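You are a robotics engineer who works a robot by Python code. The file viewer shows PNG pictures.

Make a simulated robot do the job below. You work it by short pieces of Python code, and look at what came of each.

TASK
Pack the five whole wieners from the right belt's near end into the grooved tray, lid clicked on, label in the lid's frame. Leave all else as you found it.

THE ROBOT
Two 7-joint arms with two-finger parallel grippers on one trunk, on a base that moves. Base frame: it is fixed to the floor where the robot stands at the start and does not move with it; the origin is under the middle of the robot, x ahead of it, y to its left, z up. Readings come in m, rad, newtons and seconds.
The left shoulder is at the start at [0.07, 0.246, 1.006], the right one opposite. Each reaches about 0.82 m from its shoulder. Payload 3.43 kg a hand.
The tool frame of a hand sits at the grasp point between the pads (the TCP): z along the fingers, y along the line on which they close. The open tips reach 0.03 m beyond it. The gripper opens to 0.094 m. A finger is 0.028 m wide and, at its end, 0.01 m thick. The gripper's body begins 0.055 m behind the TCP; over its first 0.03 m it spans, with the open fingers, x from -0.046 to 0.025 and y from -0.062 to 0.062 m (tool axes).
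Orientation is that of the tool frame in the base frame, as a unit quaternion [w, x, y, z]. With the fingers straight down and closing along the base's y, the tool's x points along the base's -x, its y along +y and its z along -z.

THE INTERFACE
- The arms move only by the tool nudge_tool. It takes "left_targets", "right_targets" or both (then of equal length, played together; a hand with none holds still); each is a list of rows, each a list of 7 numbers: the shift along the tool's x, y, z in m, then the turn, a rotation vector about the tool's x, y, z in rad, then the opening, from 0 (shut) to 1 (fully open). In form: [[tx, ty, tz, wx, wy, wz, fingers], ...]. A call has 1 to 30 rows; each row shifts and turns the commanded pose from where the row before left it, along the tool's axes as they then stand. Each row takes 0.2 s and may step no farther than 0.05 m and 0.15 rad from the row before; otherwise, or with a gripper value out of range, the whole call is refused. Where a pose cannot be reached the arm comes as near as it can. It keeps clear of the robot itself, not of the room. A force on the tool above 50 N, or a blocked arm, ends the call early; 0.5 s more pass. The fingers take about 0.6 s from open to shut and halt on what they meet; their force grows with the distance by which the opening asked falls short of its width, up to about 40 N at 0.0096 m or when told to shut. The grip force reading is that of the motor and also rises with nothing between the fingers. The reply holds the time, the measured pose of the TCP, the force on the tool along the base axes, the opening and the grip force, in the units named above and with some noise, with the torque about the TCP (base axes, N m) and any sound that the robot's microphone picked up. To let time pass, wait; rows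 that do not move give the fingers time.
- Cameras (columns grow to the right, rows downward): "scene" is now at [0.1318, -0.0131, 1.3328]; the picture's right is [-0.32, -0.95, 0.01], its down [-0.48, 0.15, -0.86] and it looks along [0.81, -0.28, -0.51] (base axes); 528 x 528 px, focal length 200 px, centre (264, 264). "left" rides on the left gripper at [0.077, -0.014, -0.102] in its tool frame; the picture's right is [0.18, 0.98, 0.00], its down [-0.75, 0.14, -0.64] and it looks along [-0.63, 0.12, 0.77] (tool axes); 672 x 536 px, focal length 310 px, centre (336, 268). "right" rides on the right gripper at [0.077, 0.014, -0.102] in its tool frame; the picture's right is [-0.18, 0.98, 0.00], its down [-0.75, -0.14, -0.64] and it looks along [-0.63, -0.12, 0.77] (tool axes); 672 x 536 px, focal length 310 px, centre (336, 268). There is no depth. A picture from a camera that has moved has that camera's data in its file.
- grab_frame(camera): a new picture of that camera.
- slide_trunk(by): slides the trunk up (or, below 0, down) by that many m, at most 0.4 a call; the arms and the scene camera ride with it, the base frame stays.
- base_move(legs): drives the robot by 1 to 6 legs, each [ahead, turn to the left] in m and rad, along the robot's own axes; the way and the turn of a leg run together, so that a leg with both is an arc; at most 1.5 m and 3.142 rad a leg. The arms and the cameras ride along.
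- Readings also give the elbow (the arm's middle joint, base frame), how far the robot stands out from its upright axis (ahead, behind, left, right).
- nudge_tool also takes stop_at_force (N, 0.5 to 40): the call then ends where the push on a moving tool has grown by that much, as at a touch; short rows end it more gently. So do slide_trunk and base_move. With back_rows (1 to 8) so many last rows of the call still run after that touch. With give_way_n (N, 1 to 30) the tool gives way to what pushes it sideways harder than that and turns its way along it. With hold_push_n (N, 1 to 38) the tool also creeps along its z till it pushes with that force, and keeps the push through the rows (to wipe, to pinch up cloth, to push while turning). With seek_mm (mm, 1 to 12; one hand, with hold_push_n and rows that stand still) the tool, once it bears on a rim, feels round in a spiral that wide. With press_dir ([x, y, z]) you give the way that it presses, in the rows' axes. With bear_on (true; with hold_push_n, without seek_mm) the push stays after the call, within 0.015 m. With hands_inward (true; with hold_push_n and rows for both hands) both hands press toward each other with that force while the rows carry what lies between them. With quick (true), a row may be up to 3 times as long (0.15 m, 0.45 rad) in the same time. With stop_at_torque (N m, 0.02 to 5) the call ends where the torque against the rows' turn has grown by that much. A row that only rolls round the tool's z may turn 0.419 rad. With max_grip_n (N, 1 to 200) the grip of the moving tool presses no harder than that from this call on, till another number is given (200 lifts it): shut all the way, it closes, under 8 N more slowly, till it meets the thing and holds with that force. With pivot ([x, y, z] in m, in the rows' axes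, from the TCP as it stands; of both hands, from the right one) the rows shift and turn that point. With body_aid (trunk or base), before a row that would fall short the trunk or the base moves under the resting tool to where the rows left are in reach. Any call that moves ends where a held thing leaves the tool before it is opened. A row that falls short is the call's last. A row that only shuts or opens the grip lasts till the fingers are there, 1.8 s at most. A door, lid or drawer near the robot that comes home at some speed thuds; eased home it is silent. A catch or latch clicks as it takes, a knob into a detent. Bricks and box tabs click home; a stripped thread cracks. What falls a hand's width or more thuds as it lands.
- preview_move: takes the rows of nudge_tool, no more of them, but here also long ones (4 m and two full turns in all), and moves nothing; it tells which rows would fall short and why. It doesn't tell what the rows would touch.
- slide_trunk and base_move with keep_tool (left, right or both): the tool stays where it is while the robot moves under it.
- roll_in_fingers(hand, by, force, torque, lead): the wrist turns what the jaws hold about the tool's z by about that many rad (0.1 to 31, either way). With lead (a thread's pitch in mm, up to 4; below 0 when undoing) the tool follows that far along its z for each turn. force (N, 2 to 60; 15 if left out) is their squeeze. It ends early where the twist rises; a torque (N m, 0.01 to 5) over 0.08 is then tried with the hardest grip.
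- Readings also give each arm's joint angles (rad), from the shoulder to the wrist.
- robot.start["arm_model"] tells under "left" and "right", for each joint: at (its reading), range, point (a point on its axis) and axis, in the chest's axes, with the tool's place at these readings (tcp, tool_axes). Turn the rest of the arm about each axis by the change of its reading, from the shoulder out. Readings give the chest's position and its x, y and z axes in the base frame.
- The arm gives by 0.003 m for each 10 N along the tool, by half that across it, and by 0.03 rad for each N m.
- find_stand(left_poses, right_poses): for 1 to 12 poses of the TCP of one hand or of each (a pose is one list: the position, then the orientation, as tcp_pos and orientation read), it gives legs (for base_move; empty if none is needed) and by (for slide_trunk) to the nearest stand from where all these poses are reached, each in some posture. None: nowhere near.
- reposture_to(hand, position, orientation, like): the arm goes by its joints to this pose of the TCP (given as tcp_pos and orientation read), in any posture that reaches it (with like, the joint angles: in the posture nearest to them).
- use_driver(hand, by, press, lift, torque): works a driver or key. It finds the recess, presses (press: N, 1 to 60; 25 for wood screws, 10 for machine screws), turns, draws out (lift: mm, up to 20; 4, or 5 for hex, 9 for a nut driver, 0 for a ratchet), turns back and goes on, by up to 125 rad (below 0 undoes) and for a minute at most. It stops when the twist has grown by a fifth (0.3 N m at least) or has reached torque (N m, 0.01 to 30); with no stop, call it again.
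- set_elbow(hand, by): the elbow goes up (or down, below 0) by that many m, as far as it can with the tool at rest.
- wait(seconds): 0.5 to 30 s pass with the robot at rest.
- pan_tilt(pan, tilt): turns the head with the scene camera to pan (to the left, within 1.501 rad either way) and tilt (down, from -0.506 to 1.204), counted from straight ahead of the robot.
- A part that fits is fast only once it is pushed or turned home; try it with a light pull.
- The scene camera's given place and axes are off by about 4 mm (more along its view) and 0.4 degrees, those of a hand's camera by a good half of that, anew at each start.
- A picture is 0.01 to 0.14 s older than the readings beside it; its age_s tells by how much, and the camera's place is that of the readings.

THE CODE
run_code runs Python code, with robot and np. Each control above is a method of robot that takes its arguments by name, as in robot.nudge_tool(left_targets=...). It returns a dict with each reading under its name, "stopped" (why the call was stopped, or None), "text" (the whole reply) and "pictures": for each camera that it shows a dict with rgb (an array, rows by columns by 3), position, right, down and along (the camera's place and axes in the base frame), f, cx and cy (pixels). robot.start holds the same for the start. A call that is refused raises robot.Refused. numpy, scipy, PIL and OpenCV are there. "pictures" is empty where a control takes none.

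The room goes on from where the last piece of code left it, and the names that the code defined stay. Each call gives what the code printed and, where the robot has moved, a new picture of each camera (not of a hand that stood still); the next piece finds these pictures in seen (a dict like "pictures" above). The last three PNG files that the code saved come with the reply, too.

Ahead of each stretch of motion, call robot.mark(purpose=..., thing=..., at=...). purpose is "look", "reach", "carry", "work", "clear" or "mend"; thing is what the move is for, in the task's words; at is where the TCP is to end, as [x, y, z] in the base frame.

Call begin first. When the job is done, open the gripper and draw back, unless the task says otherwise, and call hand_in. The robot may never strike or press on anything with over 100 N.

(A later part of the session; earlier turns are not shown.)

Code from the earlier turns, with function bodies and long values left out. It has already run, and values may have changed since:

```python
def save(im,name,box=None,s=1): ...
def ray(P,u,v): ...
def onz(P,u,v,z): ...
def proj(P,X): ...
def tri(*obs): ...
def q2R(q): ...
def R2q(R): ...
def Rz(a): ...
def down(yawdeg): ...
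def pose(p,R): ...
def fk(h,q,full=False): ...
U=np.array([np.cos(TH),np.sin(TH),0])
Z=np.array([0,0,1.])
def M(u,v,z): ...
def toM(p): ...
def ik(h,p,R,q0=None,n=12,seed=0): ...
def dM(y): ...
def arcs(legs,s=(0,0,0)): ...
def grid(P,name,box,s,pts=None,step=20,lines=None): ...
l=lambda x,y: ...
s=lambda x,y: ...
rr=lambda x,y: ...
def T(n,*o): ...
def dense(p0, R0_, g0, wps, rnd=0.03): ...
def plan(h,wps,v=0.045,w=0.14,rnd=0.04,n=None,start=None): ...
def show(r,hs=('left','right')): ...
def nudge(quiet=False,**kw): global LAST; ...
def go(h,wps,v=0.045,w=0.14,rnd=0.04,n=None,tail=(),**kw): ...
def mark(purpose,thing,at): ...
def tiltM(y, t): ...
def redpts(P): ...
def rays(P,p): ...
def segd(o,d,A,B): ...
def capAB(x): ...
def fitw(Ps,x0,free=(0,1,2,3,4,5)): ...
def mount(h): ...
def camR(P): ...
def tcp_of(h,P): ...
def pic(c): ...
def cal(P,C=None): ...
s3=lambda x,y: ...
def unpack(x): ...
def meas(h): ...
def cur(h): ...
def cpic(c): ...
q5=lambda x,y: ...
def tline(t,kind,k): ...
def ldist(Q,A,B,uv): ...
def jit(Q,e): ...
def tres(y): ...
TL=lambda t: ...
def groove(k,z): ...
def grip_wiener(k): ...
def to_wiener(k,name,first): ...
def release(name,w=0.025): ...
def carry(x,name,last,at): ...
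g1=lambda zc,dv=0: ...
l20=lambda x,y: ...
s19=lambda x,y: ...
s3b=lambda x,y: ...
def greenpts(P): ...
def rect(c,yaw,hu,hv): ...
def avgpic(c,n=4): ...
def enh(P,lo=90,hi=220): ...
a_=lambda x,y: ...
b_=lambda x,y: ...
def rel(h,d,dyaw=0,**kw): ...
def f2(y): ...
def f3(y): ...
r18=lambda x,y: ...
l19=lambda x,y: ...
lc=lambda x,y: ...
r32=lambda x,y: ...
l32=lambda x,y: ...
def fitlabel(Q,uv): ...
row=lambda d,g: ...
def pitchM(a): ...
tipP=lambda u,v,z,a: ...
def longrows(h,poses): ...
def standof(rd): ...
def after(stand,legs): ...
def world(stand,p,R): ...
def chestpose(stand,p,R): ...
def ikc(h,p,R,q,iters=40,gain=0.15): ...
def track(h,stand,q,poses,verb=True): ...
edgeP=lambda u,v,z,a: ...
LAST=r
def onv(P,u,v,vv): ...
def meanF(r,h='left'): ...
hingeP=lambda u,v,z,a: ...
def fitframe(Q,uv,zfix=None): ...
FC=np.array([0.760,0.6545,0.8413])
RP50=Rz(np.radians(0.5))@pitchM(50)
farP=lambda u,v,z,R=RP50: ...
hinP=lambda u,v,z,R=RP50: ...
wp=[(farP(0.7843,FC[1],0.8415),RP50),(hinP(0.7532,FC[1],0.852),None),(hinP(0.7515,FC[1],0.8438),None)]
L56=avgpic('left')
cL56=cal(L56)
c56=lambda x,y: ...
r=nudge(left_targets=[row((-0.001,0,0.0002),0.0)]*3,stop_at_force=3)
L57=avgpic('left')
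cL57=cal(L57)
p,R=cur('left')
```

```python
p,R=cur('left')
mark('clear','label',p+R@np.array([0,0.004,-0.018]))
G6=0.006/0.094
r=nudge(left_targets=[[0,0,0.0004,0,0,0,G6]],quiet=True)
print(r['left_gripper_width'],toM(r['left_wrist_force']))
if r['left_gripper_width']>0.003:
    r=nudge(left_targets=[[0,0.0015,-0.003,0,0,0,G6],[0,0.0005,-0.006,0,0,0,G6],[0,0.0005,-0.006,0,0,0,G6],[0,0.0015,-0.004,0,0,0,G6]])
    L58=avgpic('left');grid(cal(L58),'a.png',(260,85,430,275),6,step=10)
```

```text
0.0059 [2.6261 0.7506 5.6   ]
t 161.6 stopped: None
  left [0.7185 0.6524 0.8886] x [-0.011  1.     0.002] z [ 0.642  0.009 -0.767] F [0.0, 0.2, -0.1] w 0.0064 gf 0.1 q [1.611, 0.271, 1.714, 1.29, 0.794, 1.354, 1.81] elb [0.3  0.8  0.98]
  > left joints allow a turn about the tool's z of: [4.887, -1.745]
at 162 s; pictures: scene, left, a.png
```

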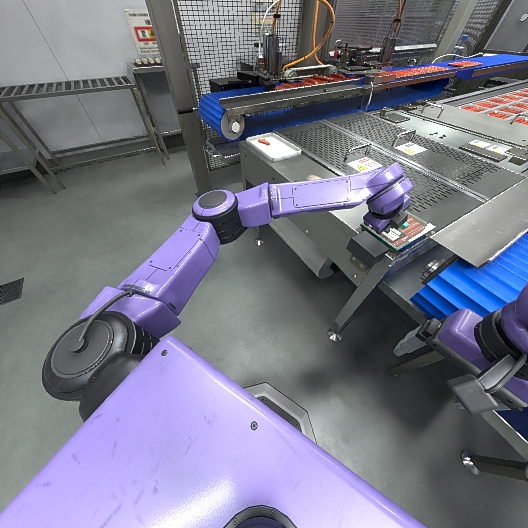

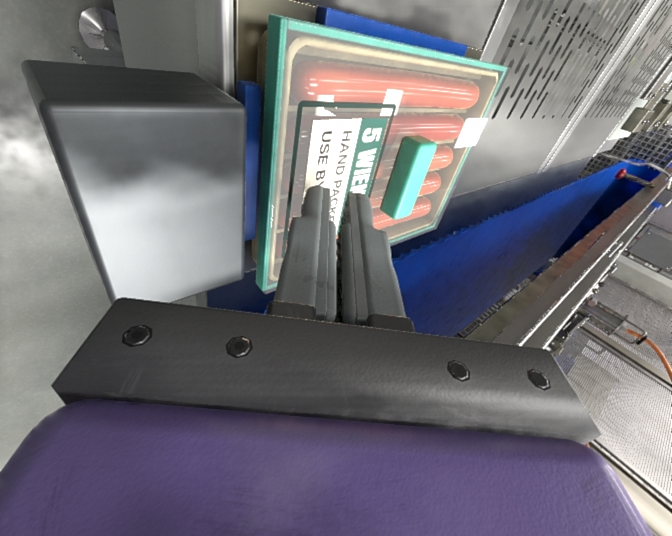

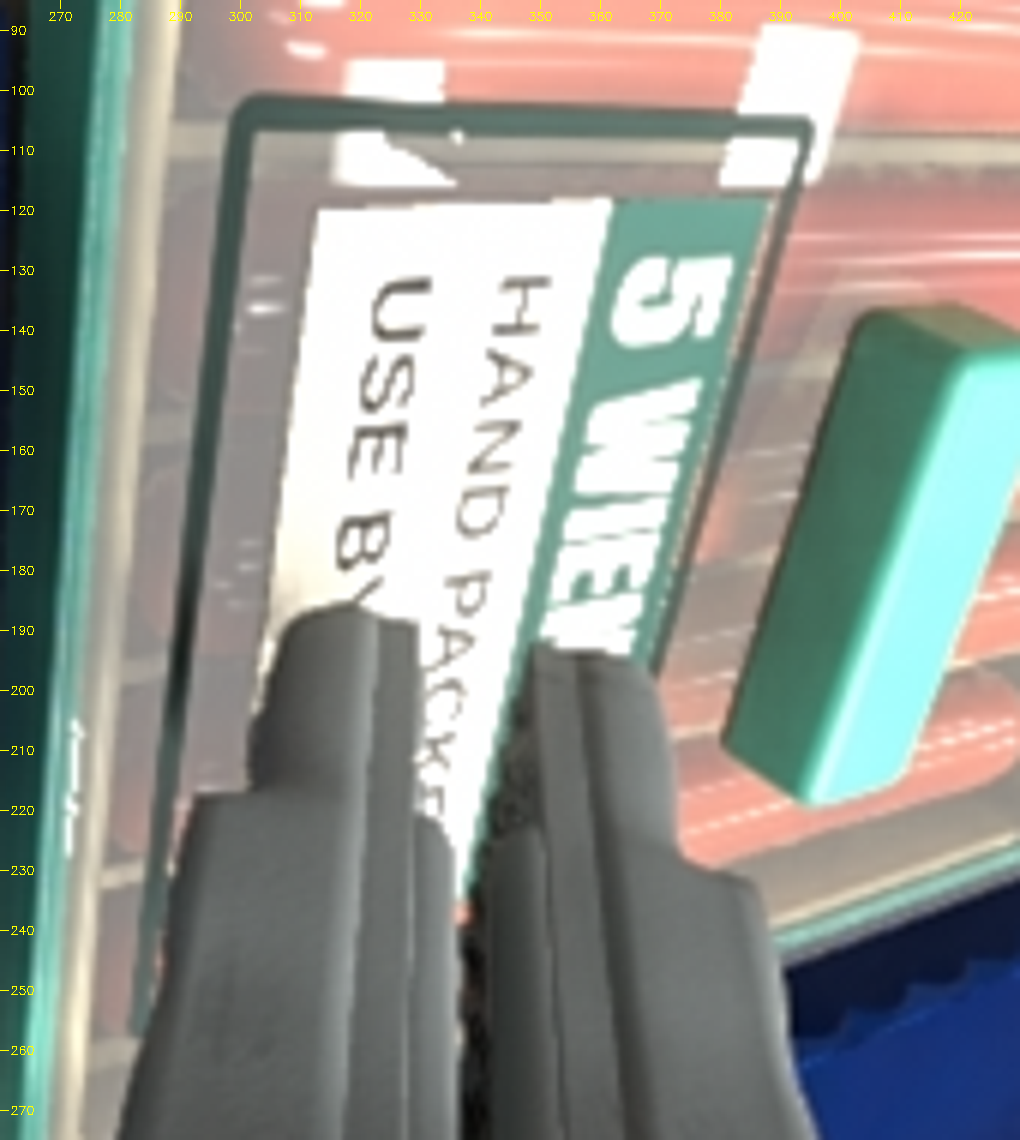

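```python
conP=lambda u,v,z: M(u,v,z)-RP50@np.array([0,-0.010,0.030])
def stroke(v,first=False):
    p,R=cur('left')
    mark('work','label, smoothed onto the lid',conP(0.742,v,0.8423))
    if first: rows=plan('left',[(conP(0.765,v,0.858),RP50,0.0),(conP(0.778,v,0.8445),None,None)],v=0.015,rnd=0.008)
    else:
        sag=max(0,toM(LAST['left_wrist_force'])[2])*0.0004;lag=toM(LAST['left_wrist_force'])[0]*0.0003
        rows=plan('left',[(p+Z*0.009,None,None),(conP(0.775,v,0.852),RP50,None),(conP(0.778,v,0.8445),None,None)],v=0.015,rnd=0.005,start=(p-Z*sag-U*lag,R))
    r=nudge(left_targets=rows,quiet=True);p,R=cur('left');c=toM(p+R@np.array([0,-.01,.03]));print('start',c,toM(r['left_wrist_force']).round(1))
    assert not r['stopped'] and np.linalg.norm(r['left_wrist_force'])<8
    n=8;d=R.T@M((0.741-c[0])/n,0,0)
    rows=[[0,0,0,0,0,0,0.0]]*4+[[float(x) for x in d]+[0,0,0,0.0]]*n+[[0,0,0,0,0,0,0.0]]
    r=nudge(left_targets=rows,hold_push_n=9,press_dir=[float(x) for x in R.T@-Z])
    p,R=cur('left');print('end',toM(p+R@np.array([0,-.01,.03])),toM(r['left_wrist_force']).round(1))
    return r
r=stroke(0.654,True)
L59=avgpic('left');grid(cal(L59),'a.png',(260,85,430,275),6,step=10)
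```

```text
start [0.7778 0.6544 0.8448] [ 0.3 -0.1 -0.4]
t 166.1 stopped: None
  left [0.7306 0.6535 0.8721] x [0. 1. 0.] z [ 0.656  0.    -0.755] F [6.0, -5.8, 8.6] w 0.0 gf 31.1 q [1.574, 0.25, 1.714, 1.241, 0.789, 1.285, 1.808] elb [0.31 0.79 0.97]
  > left joints allow a turn about the tool's z of: [4.887, -1.745]
end [0.7435 0.6532 0.8432] [ 8.3 -0.6  8.6]
at 166 s; pictures: scene, left, a.png
```

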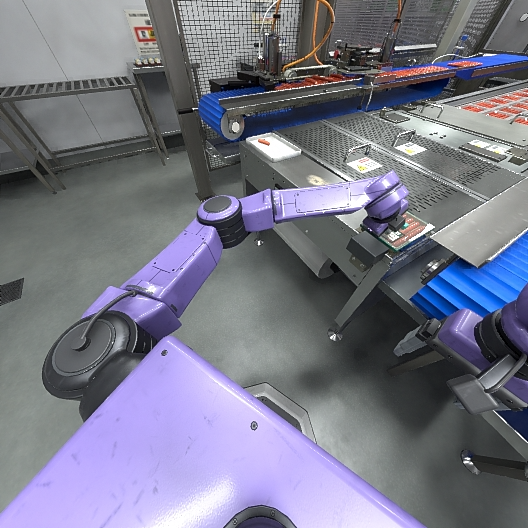

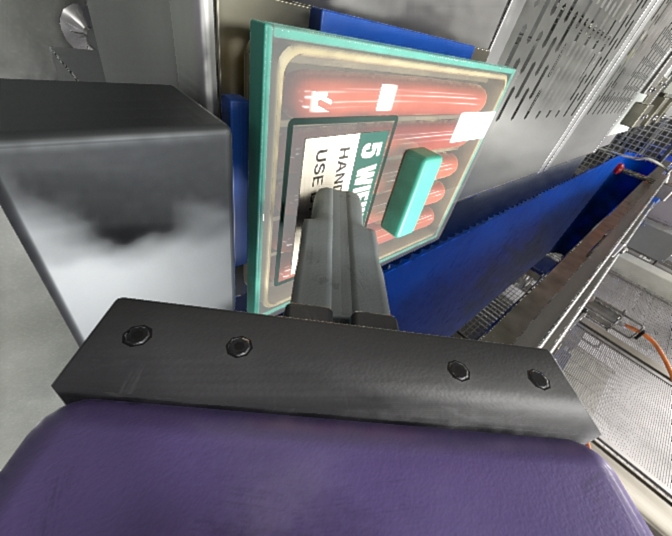

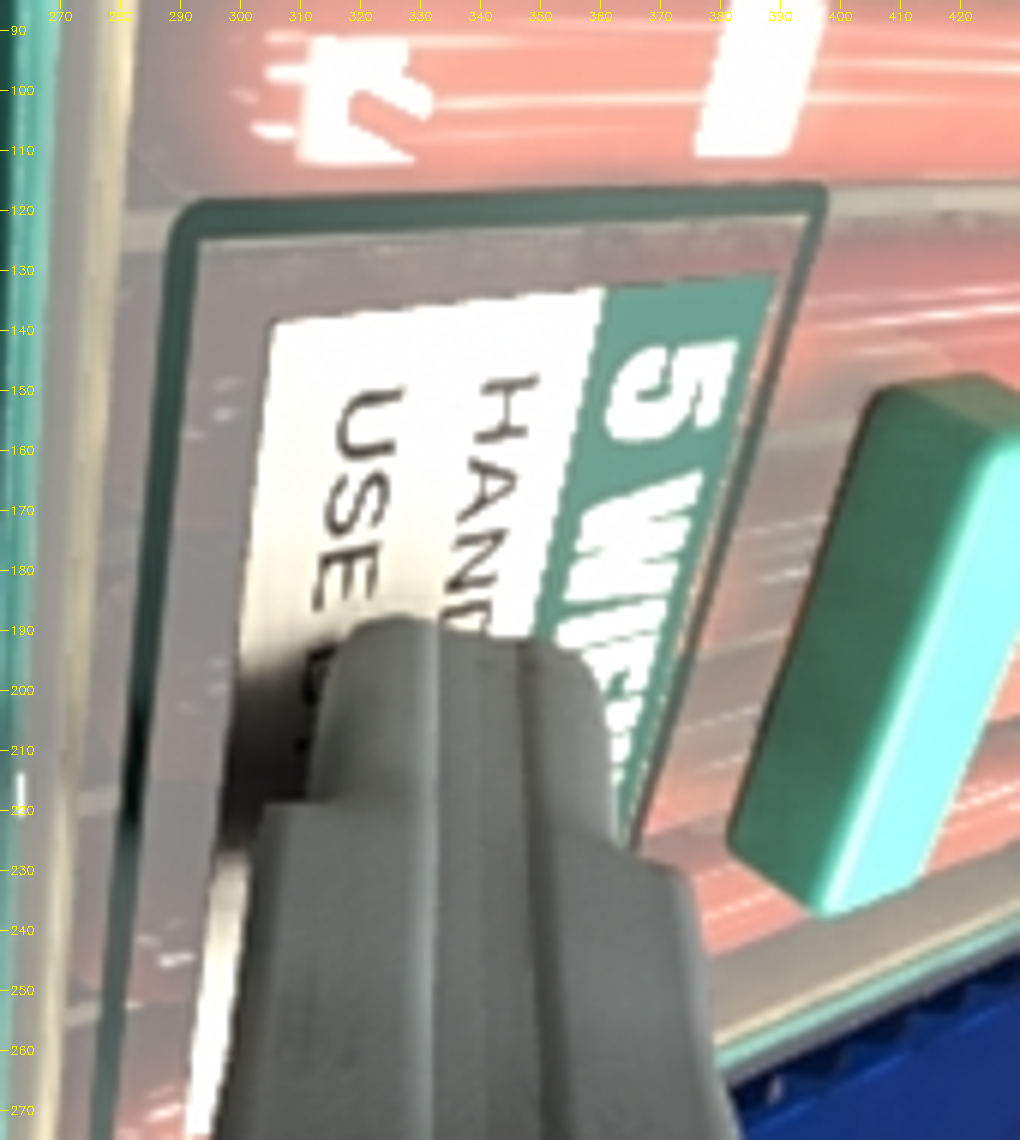

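```python
r=stroke(0.631)
r=stroke(0.677)
L60=avgpic('left');grid(cal(L60),'a.png',(260,105,430,295),6,step=10)
```

```text
start [0.7773 0.6314 0.8434] [1.1 0.3 3.9]
t 170.5 stopped: None
  left [0.7322 0.6309 0.8702] x [-0.005  1.     0.   ] z [ 0.646  0.003 -0.763] F [6.0, -6.2, 8.2] w 0.0 gf 31.2 q [1.59, 0.197, 1.696, 1.222, 0.784, 1.311, 1.836] elb [0.31 0.78 0.98]
  > left joints allow a turn about the tool's z of: [4.887, -1.745]
end [0.7448 0.6303 0.8418] [ 8.6 -0.9  8.2]
start [0.7776 0.6773 0.8441] [0.  0.1 0.2]
t 175.2 stopped: None
  left [0.7322 0.6768 0.873 ] x [-0.004  1.    -0.001] z [ 0.644  0.002 -0.765] F [6.1, -4.7, 7.4] w 0.0 gf 31.1 q [1.581, 0.274, 1.712, 1.206, 0.836, 1.285, 1.744] elb [0.3  0.8  0.97]
  > left joints allow a turn about the tool's z of: [4.887, -1.745]
end [0.7436 0.6772 0.8437] [7.7 0.3 7.4]
at 175 s; pictures: scene, left, a.png
```

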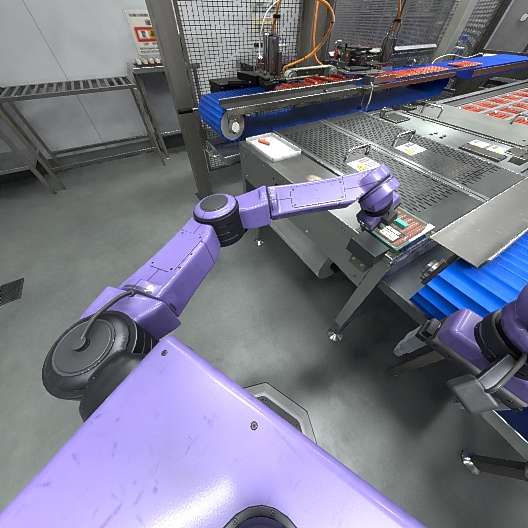

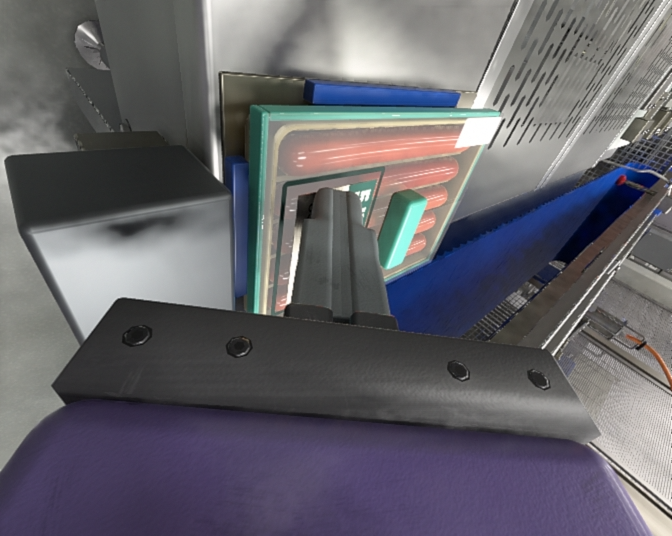

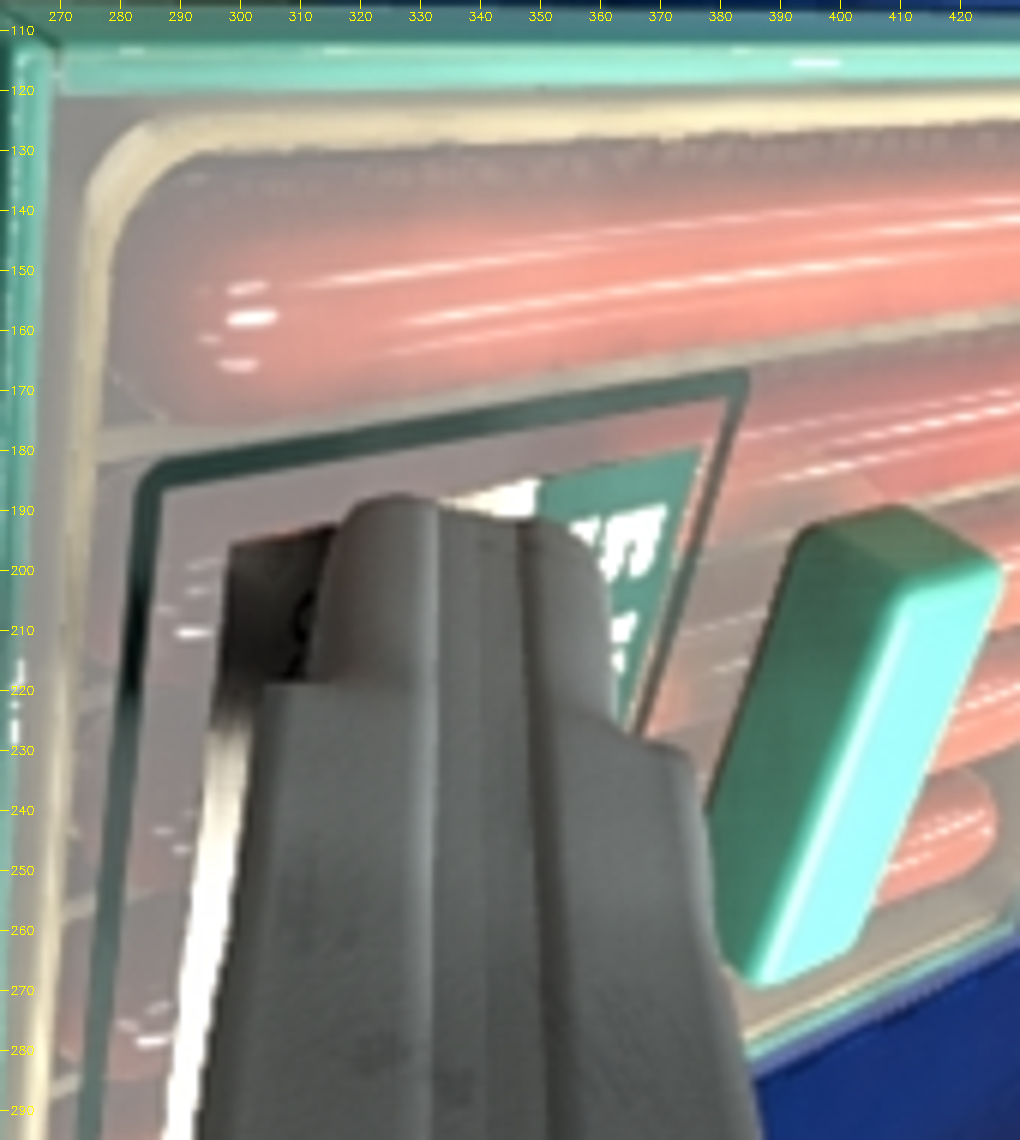

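```python
p,R=cur('left')
wp=[(p+M(-0.006,0,0.025),None,0.0),(M(0.62,0.677,1.0),None,1.0)]
mark('clear','packed tray',wp[-1][0])
r=go('left',wp,v=0.035,rnd=0.012)
L61=avgpic('left');S61=avgpic('scene')
grid(L61,'a.png',(290,30,470,200),6,step=20)
grid(S61,'b.png',(230,120,528,330),4,step=20)
```

```text
t 177.1 stopped: None
  left [0.6208 0.6761 0.9973] x [-0.006  1.    -0.002] z [ 0.625  0.002 -0.78 ] F [-0.7, 0.9, 0.4] w 0.0938 gf 0.0 q [1.824, 0.546, 1.766, 1.627, 0.925, 1.602, 1.759] elb [0.24 0.85 1.04]
  > left joints allow a turn about the tool's z of: [4.887, -1.92]
at 177 s; pictures: scene, left, a.png, b.png
```

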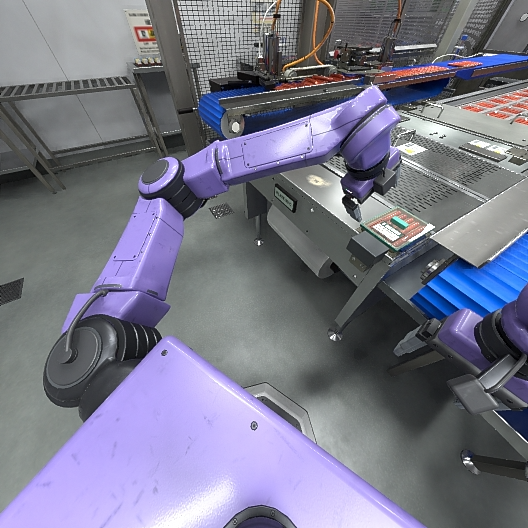

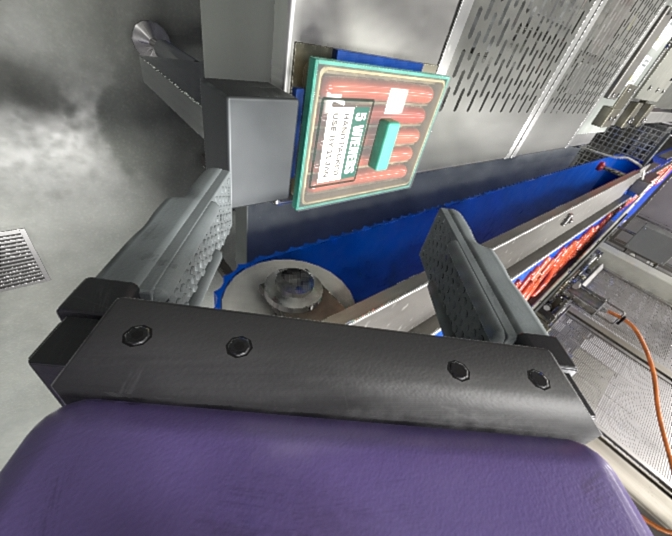

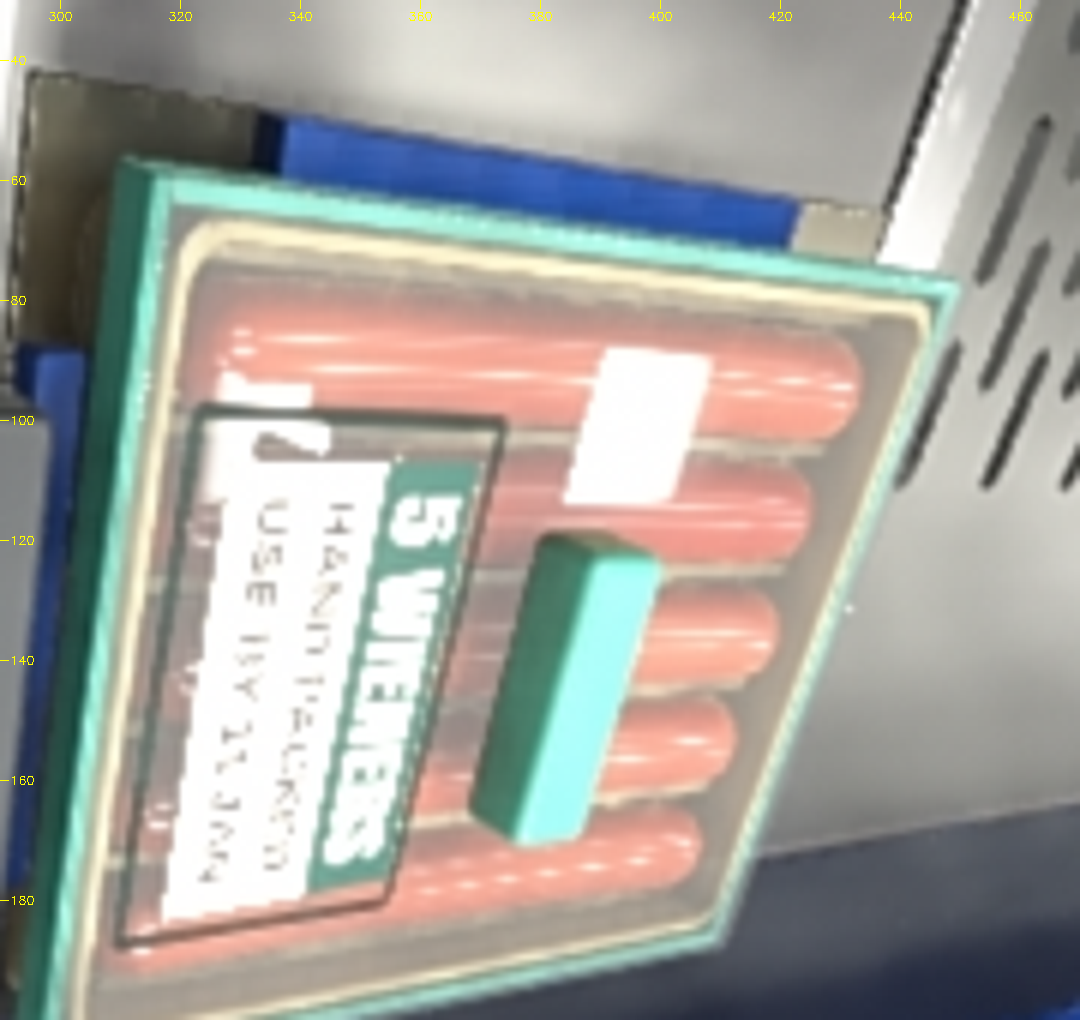

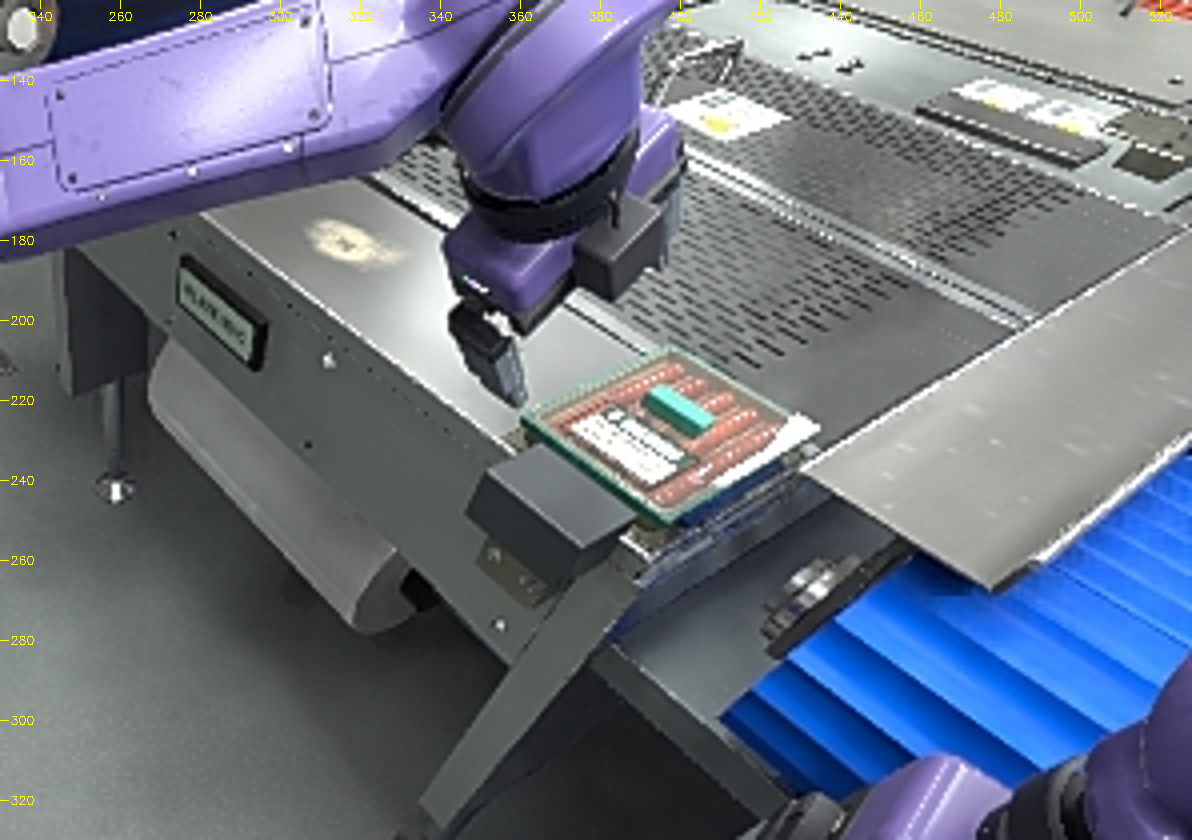

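Request:
hand_in()

```text
Handed in.
```

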